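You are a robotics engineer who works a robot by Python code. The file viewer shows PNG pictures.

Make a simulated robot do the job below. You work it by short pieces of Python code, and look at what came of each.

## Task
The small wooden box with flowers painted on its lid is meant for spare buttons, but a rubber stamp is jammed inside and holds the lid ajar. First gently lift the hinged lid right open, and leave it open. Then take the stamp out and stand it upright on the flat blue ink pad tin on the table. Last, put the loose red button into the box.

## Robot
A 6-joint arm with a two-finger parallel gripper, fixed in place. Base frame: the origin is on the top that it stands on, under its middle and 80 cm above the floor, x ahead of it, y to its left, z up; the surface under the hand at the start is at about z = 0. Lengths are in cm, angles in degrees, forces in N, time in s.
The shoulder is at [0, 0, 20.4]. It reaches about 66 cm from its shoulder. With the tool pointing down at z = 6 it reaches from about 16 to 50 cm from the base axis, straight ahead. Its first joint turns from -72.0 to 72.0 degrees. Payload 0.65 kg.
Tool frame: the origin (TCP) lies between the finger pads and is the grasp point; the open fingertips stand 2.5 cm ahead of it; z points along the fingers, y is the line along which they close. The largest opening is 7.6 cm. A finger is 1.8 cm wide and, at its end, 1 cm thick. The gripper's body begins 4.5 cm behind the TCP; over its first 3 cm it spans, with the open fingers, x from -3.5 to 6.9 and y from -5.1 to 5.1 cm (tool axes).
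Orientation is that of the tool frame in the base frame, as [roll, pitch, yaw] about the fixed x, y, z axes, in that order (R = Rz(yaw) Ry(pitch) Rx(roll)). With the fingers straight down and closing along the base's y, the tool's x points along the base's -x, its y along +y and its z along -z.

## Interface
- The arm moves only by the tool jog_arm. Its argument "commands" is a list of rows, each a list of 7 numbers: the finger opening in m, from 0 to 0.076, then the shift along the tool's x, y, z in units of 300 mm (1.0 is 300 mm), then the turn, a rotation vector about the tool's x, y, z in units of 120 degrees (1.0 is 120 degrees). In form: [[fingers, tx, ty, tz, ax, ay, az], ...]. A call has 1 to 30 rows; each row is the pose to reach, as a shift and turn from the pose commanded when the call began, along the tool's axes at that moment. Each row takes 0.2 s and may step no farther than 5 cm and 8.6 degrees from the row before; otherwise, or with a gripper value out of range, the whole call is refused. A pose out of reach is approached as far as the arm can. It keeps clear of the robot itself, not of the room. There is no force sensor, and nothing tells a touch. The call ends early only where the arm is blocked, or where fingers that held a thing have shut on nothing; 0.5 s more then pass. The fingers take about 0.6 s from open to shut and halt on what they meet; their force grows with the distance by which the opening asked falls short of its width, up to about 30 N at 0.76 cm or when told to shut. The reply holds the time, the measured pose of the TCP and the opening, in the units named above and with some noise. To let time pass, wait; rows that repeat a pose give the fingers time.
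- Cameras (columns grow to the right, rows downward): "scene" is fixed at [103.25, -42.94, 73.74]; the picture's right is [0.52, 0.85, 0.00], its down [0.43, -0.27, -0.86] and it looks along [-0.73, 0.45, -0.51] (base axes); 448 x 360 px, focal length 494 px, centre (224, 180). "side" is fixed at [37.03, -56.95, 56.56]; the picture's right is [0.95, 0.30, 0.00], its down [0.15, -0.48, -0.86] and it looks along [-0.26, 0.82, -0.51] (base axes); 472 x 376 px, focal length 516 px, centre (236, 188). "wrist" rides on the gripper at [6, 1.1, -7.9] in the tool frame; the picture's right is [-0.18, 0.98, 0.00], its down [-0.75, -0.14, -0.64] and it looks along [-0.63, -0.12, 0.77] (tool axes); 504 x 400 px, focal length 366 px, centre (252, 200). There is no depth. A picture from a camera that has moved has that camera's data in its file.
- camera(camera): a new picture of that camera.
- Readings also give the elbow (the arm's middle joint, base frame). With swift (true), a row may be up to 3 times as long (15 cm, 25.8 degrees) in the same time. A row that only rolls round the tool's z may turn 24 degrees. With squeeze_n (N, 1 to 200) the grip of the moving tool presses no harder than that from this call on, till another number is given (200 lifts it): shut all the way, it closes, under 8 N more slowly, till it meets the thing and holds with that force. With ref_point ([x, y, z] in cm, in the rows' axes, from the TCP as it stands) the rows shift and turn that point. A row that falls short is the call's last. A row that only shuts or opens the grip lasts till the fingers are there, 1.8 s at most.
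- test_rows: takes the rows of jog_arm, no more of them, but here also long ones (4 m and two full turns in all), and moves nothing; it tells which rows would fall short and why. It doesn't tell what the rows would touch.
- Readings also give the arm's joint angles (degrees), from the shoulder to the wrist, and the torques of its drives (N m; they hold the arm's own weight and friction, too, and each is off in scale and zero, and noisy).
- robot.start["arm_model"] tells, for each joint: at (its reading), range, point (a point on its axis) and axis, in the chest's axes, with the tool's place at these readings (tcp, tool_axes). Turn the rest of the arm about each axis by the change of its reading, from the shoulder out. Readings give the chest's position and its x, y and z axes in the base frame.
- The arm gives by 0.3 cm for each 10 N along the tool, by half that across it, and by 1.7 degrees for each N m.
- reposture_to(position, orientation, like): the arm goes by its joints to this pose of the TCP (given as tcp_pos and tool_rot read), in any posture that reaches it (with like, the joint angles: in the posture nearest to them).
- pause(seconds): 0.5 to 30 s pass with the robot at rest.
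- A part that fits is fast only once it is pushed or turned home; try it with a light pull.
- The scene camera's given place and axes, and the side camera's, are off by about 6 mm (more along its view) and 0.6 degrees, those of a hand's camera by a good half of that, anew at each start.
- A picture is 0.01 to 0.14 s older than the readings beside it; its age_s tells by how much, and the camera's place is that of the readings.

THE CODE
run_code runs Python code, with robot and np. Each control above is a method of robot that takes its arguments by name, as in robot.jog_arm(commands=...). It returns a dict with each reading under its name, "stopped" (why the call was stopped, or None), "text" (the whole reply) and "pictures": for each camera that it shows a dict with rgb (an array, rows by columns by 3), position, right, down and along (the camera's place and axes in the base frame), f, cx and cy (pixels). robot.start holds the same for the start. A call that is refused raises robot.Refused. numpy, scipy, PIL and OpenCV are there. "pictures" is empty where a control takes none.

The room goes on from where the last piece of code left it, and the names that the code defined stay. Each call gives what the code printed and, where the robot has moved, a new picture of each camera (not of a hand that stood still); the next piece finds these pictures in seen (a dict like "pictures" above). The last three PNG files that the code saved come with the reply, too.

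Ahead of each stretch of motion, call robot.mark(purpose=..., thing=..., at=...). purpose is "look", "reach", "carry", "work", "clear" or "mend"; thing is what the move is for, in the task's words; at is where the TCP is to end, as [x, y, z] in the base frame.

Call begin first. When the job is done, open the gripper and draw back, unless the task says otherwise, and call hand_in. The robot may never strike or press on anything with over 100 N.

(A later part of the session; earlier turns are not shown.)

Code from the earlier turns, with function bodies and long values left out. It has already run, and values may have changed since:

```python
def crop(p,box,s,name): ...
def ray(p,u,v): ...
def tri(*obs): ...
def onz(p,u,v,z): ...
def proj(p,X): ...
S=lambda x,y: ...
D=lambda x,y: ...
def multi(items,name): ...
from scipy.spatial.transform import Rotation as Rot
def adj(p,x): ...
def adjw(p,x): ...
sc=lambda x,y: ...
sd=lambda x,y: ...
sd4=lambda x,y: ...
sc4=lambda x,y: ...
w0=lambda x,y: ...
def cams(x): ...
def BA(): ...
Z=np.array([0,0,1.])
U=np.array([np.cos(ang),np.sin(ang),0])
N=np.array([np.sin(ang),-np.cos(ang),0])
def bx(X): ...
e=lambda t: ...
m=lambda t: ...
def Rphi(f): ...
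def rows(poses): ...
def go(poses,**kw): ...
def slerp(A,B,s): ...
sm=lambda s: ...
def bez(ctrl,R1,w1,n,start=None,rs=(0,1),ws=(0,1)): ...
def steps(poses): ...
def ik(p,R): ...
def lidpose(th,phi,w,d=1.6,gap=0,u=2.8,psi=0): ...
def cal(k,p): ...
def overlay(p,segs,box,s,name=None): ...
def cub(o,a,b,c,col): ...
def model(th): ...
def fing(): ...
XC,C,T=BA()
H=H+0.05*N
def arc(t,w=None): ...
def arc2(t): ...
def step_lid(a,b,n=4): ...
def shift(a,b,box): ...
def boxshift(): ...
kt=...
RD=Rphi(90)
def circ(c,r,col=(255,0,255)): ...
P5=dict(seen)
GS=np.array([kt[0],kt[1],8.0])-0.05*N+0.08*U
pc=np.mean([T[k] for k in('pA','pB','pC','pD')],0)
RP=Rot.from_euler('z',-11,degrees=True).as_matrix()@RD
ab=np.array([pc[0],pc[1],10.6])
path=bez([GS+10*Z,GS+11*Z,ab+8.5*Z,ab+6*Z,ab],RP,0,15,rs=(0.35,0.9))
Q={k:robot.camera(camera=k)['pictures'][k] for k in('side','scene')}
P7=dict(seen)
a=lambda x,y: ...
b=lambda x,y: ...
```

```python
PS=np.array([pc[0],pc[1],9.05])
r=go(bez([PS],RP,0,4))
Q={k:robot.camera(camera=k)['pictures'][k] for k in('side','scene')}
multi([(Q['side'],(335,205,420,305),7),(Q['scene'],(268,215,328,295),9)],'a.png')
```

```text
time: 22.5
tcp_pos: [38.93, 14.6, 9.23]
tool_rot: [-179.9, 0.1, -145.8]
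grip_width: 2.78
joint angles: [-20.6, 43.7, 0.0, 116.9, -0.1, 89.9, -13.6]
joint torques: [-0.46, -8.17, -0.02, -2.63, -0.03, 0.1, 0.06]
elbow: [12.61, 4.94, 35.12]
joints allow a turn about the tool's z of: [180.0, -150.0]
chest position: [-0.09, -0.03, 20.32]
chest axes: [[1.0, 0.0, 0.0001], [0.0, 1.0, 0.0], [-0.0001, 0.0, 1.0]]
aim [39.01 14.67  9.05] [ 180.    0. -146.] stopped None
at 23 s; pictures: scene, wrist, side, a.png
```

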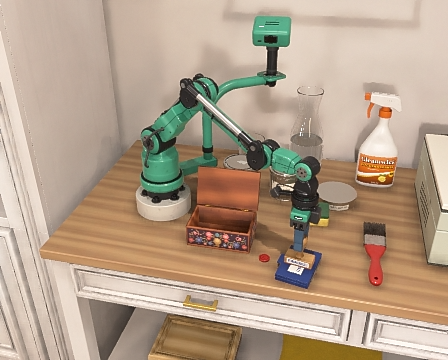

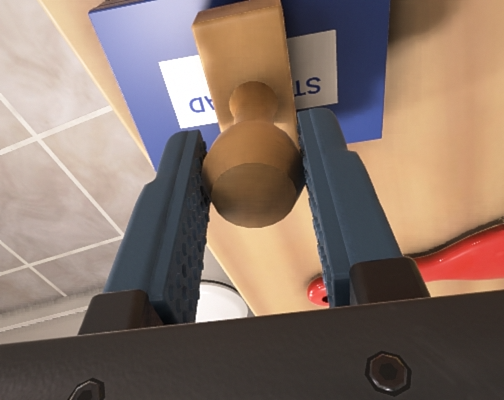

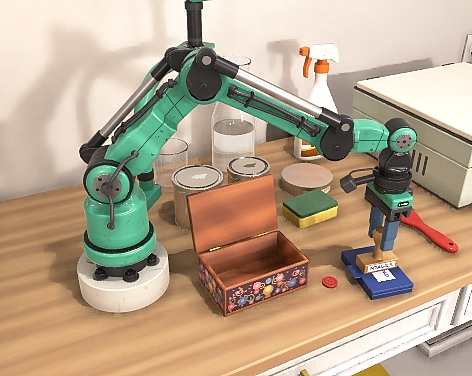

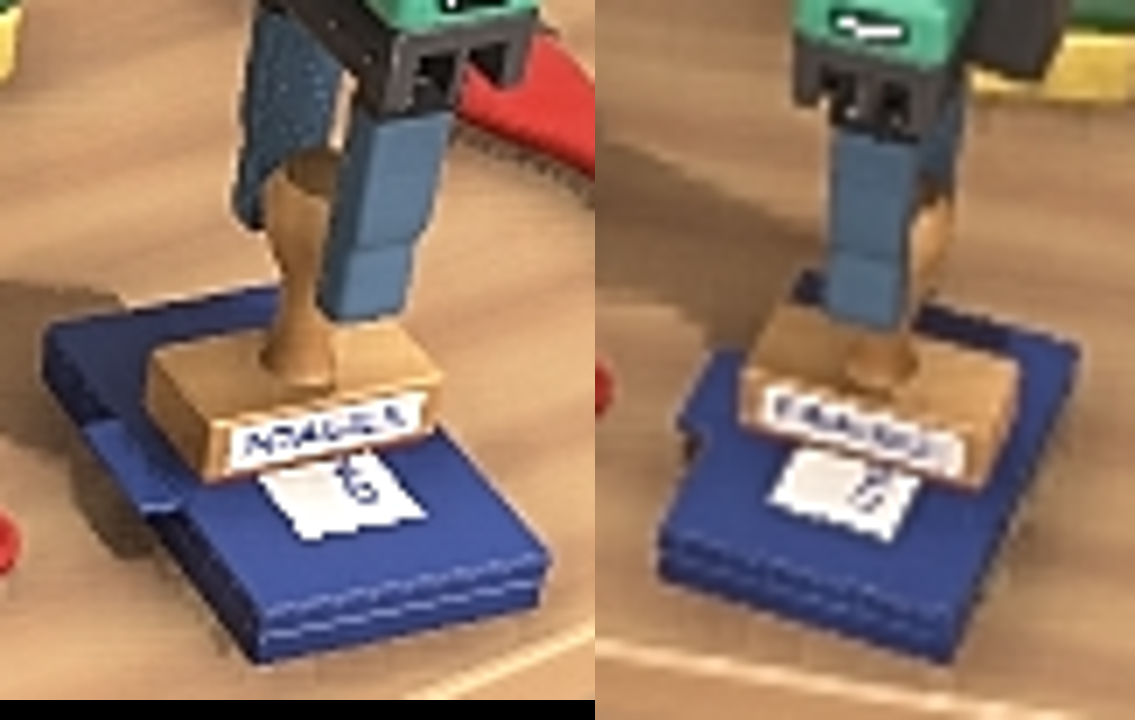

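```python
B=T['btn'].copy()
pb=np.array([B[0],B[1],5.6])
WB=4.0
robot.mark(purpose='clear',thing='rubber stamp',at=[float(x) for x in PS])
r=go([(PS,RP,WB)])
path=bez([PS+7*Z,pb+11*Z,pb+5*Z,pb],RD,WB,11,rs=(0.3,0.9));steps(path)
for p,R,w in path:print(bx(p)+[0,0,5.4-2.5])
robot.mark(purpose='reach',thing='red button',at=[float(B[0]),float(B[1]),2.6])
r=go(path)
Q={k:robot.camera(camera=k)['pictures'][k] for k in('side','scene','wrist')}
multi([(Q['side'],(305,205,420,305),6),(Q['scene'],(248,215,328,295),7)],'b.png')
overlay(cal('wrist',Q['wrist']),circ(B,1.15)+fing(),(100,0,420,240),4,'a.png');
```

```text
time: 23.3
tcp_pos: [38.96, 14.65, 8.96]
tool_rot: [-179.9, 0.1, -145.8]
grip_width: 3.96
joint angles: [-20.6, 44.0, 0.0, 117.3, -0.1, 89.9, -13.6]
joint torques: [-0.02, -8.2, -0.06, -3.99, 0.05, 0.04, 0.03]
elbow: [13.06, 4.65, 34.85]
joints allow a turn about the tool's z of: [180.0, -150.0]
chest position: [-0.09, -0.03, 20.32]
chest axes: [[1.0, 0.0, 0.0], [0.0, 1.0, 0.0], [0.0, 0.0, 1.0]]
aim [39.01 14.67  9.05] [ 180.    0. -146.] stopped None
max step 2.397315084446604 2.4785736149372526
[19.4  11.96  6.97]
[19.24 11.93  8.11]
[18.63 11.81  9.7 ]
[17.2  11.52 11.21]
[14.98 11.07 11.71]
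[12.93 10.65 10.53]
[11.84 10.43  8.46]
[11.43 10.34  6.38]
[11.32 10.32  4.67]
[11.3  10.32  3.52]
[11.3  10.32  3.1 ]
time: 25.8
tcp_pos: [31.95, 10.19, 5.69]
tool_rot: [-180.0, 0.0, -135.3]
grip_width: 3.96
joint angles: [-17.5, 31.7, 0.0, 139.2, 0.1, 89.9, -27.3]
joint torques: [-0.49, -6.61, 0.01, -3.39, 0.02, 0.04, 0.06]
elbow: [10.18, 3.23, 37.52]
joints allow a turn about the tool's z of: [200.0, -140.0]
chest position: [-0.09, -0.03, 20.32]
chest axes: [[1.0, 0.0, 0.0], [0.0, 1.0, 0.0], [0.0, 0.0, 1.0]]
aim [32.12 10.1   5.6 ] [-180.    0. -135.] stopped None
at 26 s; pictures: scene, wrist, side, b.png, a.png
```

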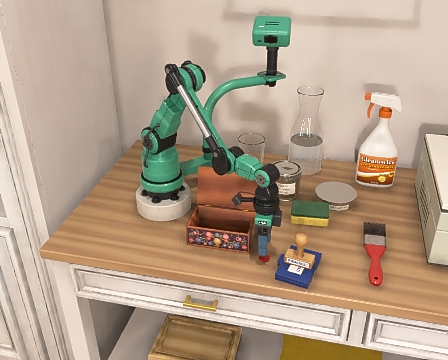

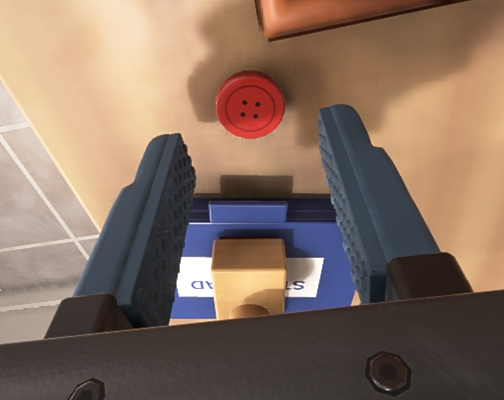

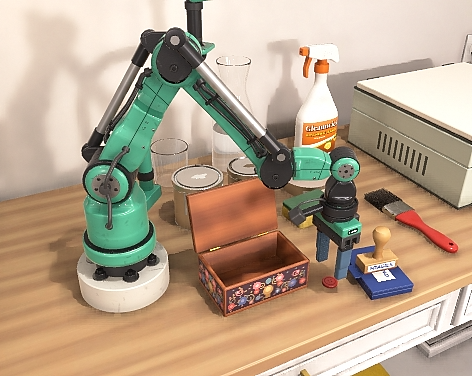

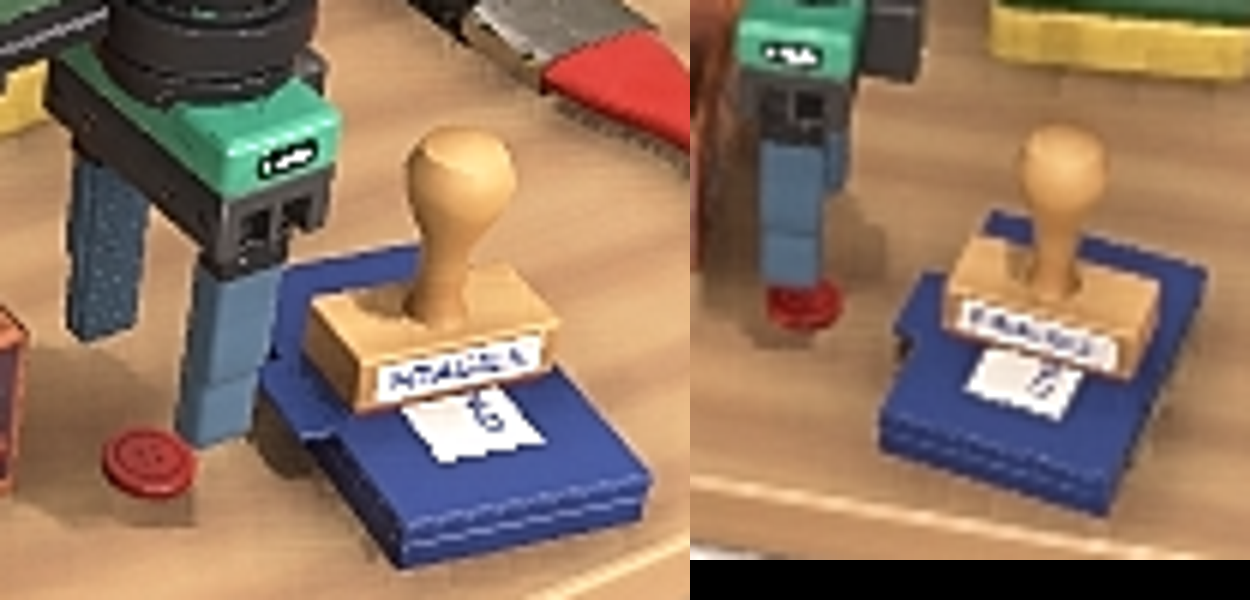

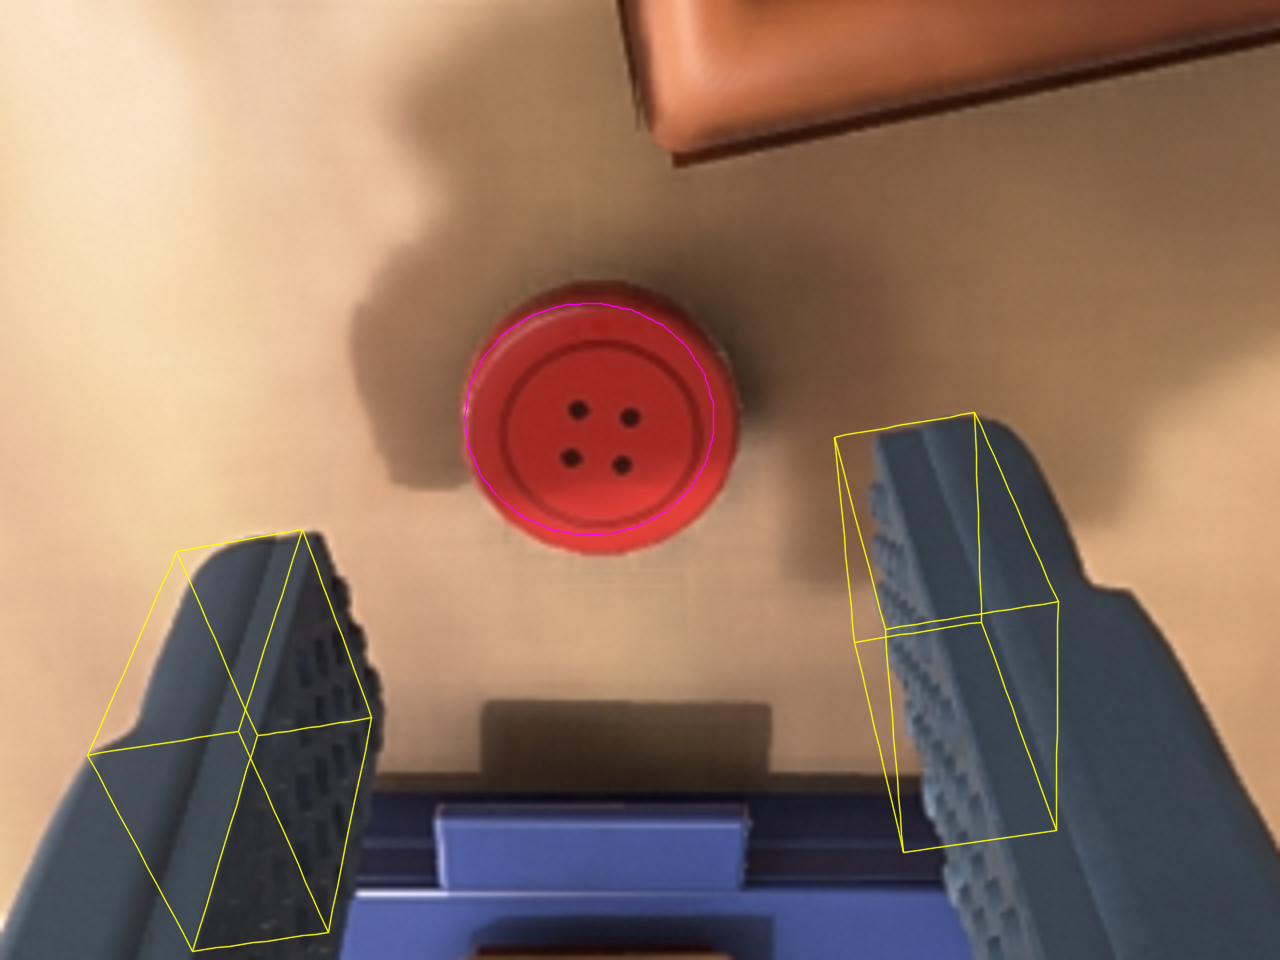

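```python
Bs=[onz(cal('wrist',robot.camera(camera='wrist')['pictures']['wrist']),100+600/4,437/4,0.4) for i in range(5)]
B2=np.mean(Bs,0);print(B2,B)
GB=np.array([B2[0],B2[1],2.56])
r=go(bez([GB],RD,WB,4)+[(GB,RD,0.0)],squeeze_n=12)
```

```text
[32.11 10.21  0.4 ] [32.12 10.1   0.29]
time: 28.3
tcp_pos: [32.22, 10.23, 2.5]
tool_rot: [-180.0, 0.0, -135.3]
grip_width: 2.47
joint angles: [-17.6, 39.2, 0.0, 146.5, 0.1, 89.9, -27.2]
joint torques: [-0.24, -6.82, 0.02, -2.84, 0.02, 0.03, 0.02]
elbow: [11.82, 3.76, 36.01]
joints allow a turn about the tool's z of: [200.0, -140.0]
chest position: [-0.09, -0.03, 20.32]
chest axes: [[1.0, 0.0, 0.0], [0.0, 1.0, 0.0], [0.0, 0.0, 1.0]]
aim [32.11 10.21  2.56] [-180.    0. -135.] stopped None
at 28 s; pictures: scene, wrist, side
```

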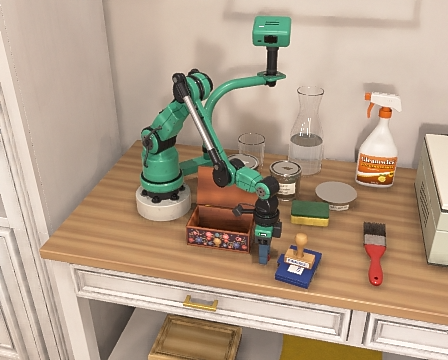

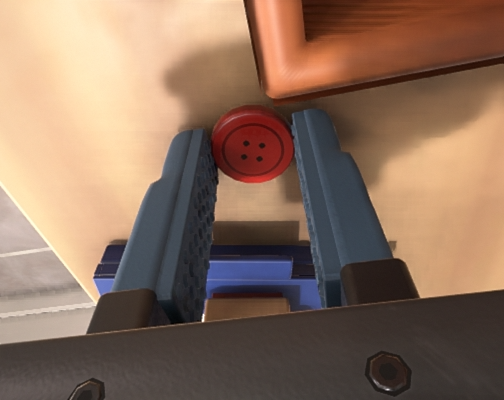

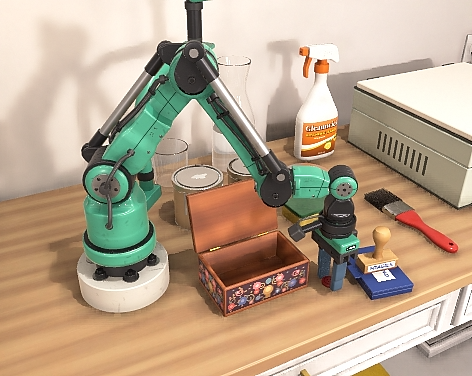

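```python
PB=H+2.0*U+5.3*N;PB[2]=3.2
path=bez([GB+9*Z,GB+10*Z,PB+9*Z,PB+8*Z,PB],RD,0,16);steps(path)
for p,R,w in path:print(bx(p)-[0,0,2.5])
t=robot.test_rows(commands=rows(path))['text'];print(t)
if 'every row' in t:
    robot.mark(purpose='carry',thing='red button',at=[float(x) for x in PB])
    r=go(path);boxshift()
```

```text
max step 2.1839658324442754 0.0
[11.38 10.24 -5.08]
[11.38 10.24 -4.33]
[11.37 10.23 -3.17]
[11.31 10.2  -1.67]
[11.08 10.08  0.09]
[10.37  9.7   1.89]
[8.89 8.92 3.15]
[6.99 7.93 3.57]
[5.07 6.92 3.31]
[3.42 6.05 2.33]
[2.45 5.54 0.7 ]
[ 2.11  5.36 -1.03]
[ 2.02  5.31 -2.53]
[ 2.    5.3  -3.69]
[ 2.    5.3  -4.44]
[ 2.   5.3 -4.7]
every row is in reach
time: 31.8
tcp_pos: [21.98, 6.9, 3.31]
tool_rot: [-180.0, 0.0, -135.3]
grip_width: 2.47
joint angles: [-17.6, 21.5, 0.0, 163.4, 0.0, 89.9, -27.2]
joint torques: [-0.47, -4.54, -0.03, -2.06, 0.0, 0.07, 0.05]
elbow: [6.77, 2.18, 38.73]
joints allow a turn about the tool's z of: [200.0, -140.0]
chest position: [-0.09, -0.03, 20.32]
chest axes: [[1.0, 0.0, 0.0], [0.0, 1.0, 0.0], [0.0, 0.0, 1.0]]
aim [21.99  7.07  3.2 ] [-180.    0. -135.] stopped None
box shift px [array([ 0.24, -0.26], dtype=float32), array([-0.03, -0.4 ], dtype=float32), array([ 0.28, -0.08], dtype=float32)]
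at 32 s; pictures: scene, wrist, side
```

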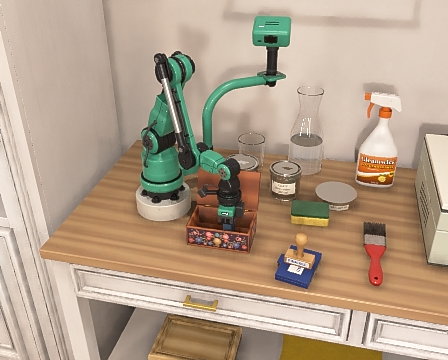

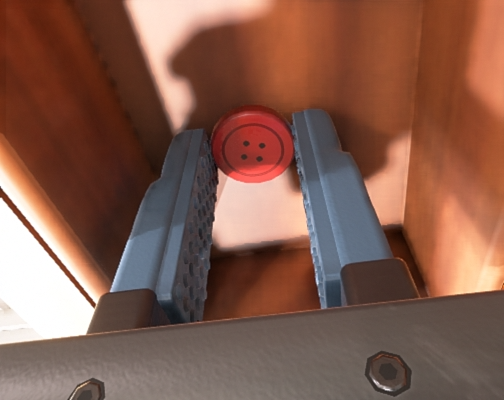

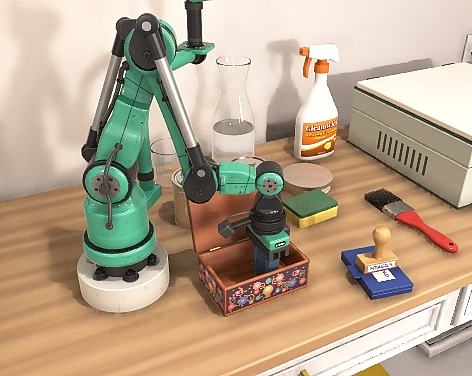

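```python
END=PB+3.5*N-1.5*U;END[2]=22
robot.mark(purpose='clear',thing='red button',at=[float(x) for x in END])
r=go([(PB,RD,3.2)])
path=bez([PB+9*Z,PB+13*Z,END],RD,7.6,9,ws=(0.5,1));steps(path)
r=go(path);boxshift()
Q={k:robot.camera(camera=k)['pictures'][k] for k in('side','scene')}
overlay(cal('side',Q['side']),model(106.5),(140,120,440,330),4,'a.png');
```

```text
time: 32.6
tcp_pos: [21.97, 6.91, 3.3]
tool_rot: [-180.0, 0.0, -135.3]
grip_width: 3.17
joint angles: [-17.6, 21.5, 0.0, 163.5, 0.1, 89.9, -27.2]
joint torques: [-0.14, -4.33, -0.08, -1.96, 0.03, 0.03, 0.02]
elbow: [6.77, 2.18, 38.73]
joints allow a turn about the tool's z of: [200.0, -140.0]
chest position: [-0.09, -0.03, 20.32]
chest axes: [[1.0, 0.0, 0.0], [0.0, 1.0, 0.0], [0.0, 0.0, 1.0]]
aim [21.99  7.07  3.2 ] [-180.    0. -135.] stopped None
max step 3.241930728033767 0.0
time: 34.9
tcp_pos: [23.26, 3.54, 22.11]
tool_rot: [179.8, -0.1, -135.2]
grip_width: 7.58
joint angles: [-8.5, -18.4, 0.0, 92.0, 0.2, 90.1, -36.3]
joint torques: [-0.4, -2.85, 0.0, -4.73, -0.02, 0.0, 0.04]
elbow: [-6.21, -0.95, 39.27]
joints allow a turn about the tool's z of: [200.0, -130.0]
chest position: [-0.09, -0.03, 20.32]
chest axes: [[1.0, 0.0, 0.0], [0.0, 1.0, 0.0], [0.0, 0.0, 1.0]]
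aim [23.4   3.54 22.  ] [-180.    0. -135.] stopped None
box shift px [array([ 0.23, -0.24], dtype=float32), array([-0.03, -0.42], dtype=float32), array([ 0.34, -0.13], dtype=float32)]
at 35 s; pictures: scene, wrist, side, a.png
```

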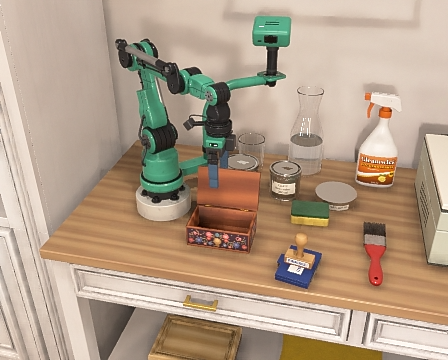

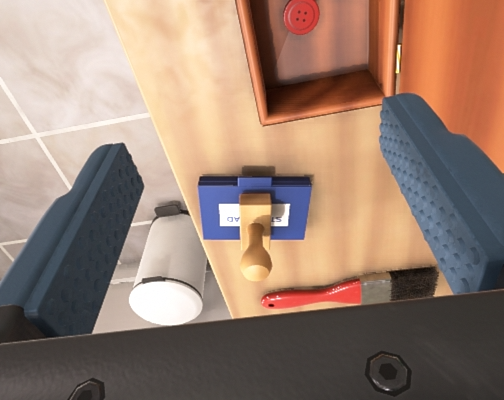

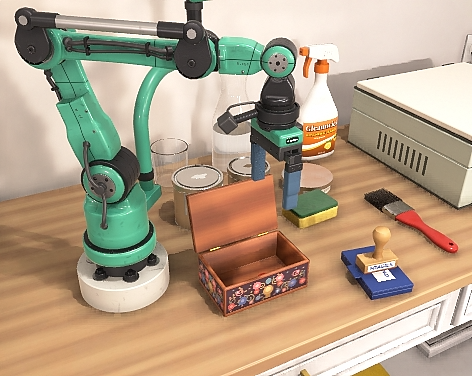

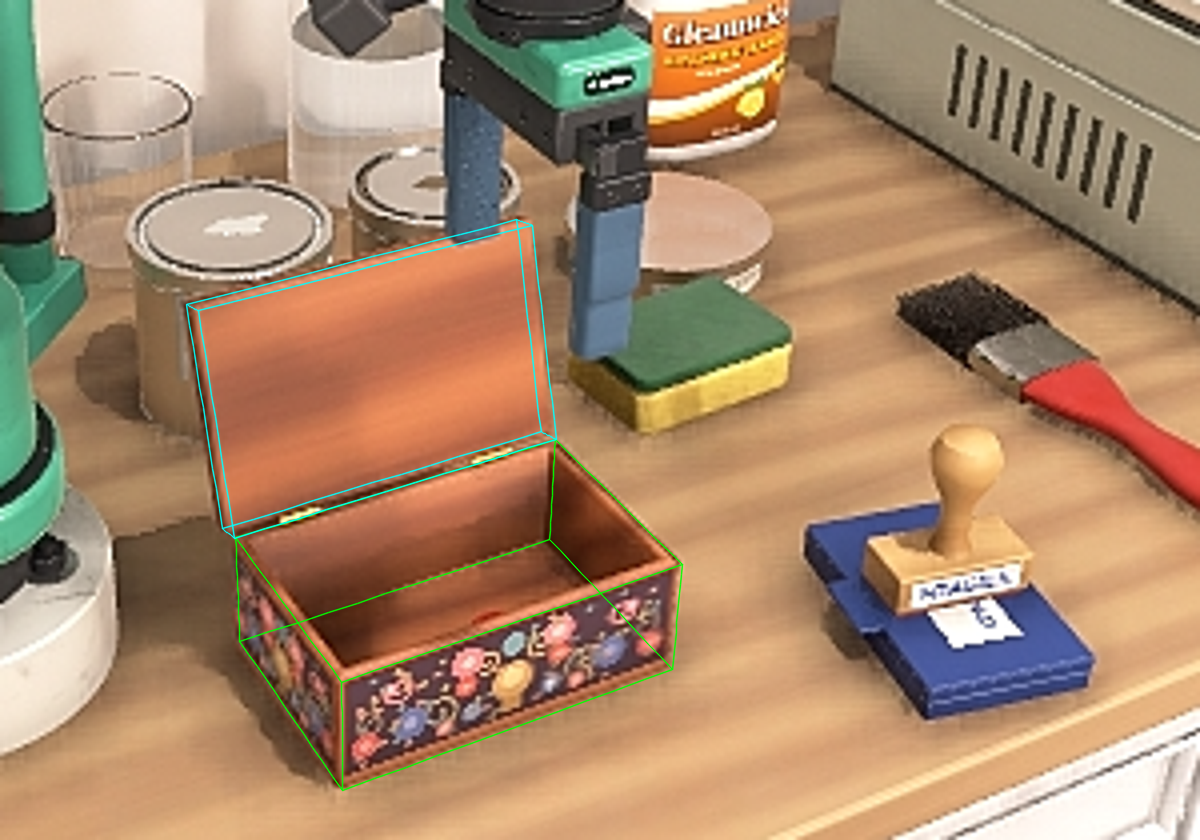

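Request:
hand_in()

```text
Handed in.
```

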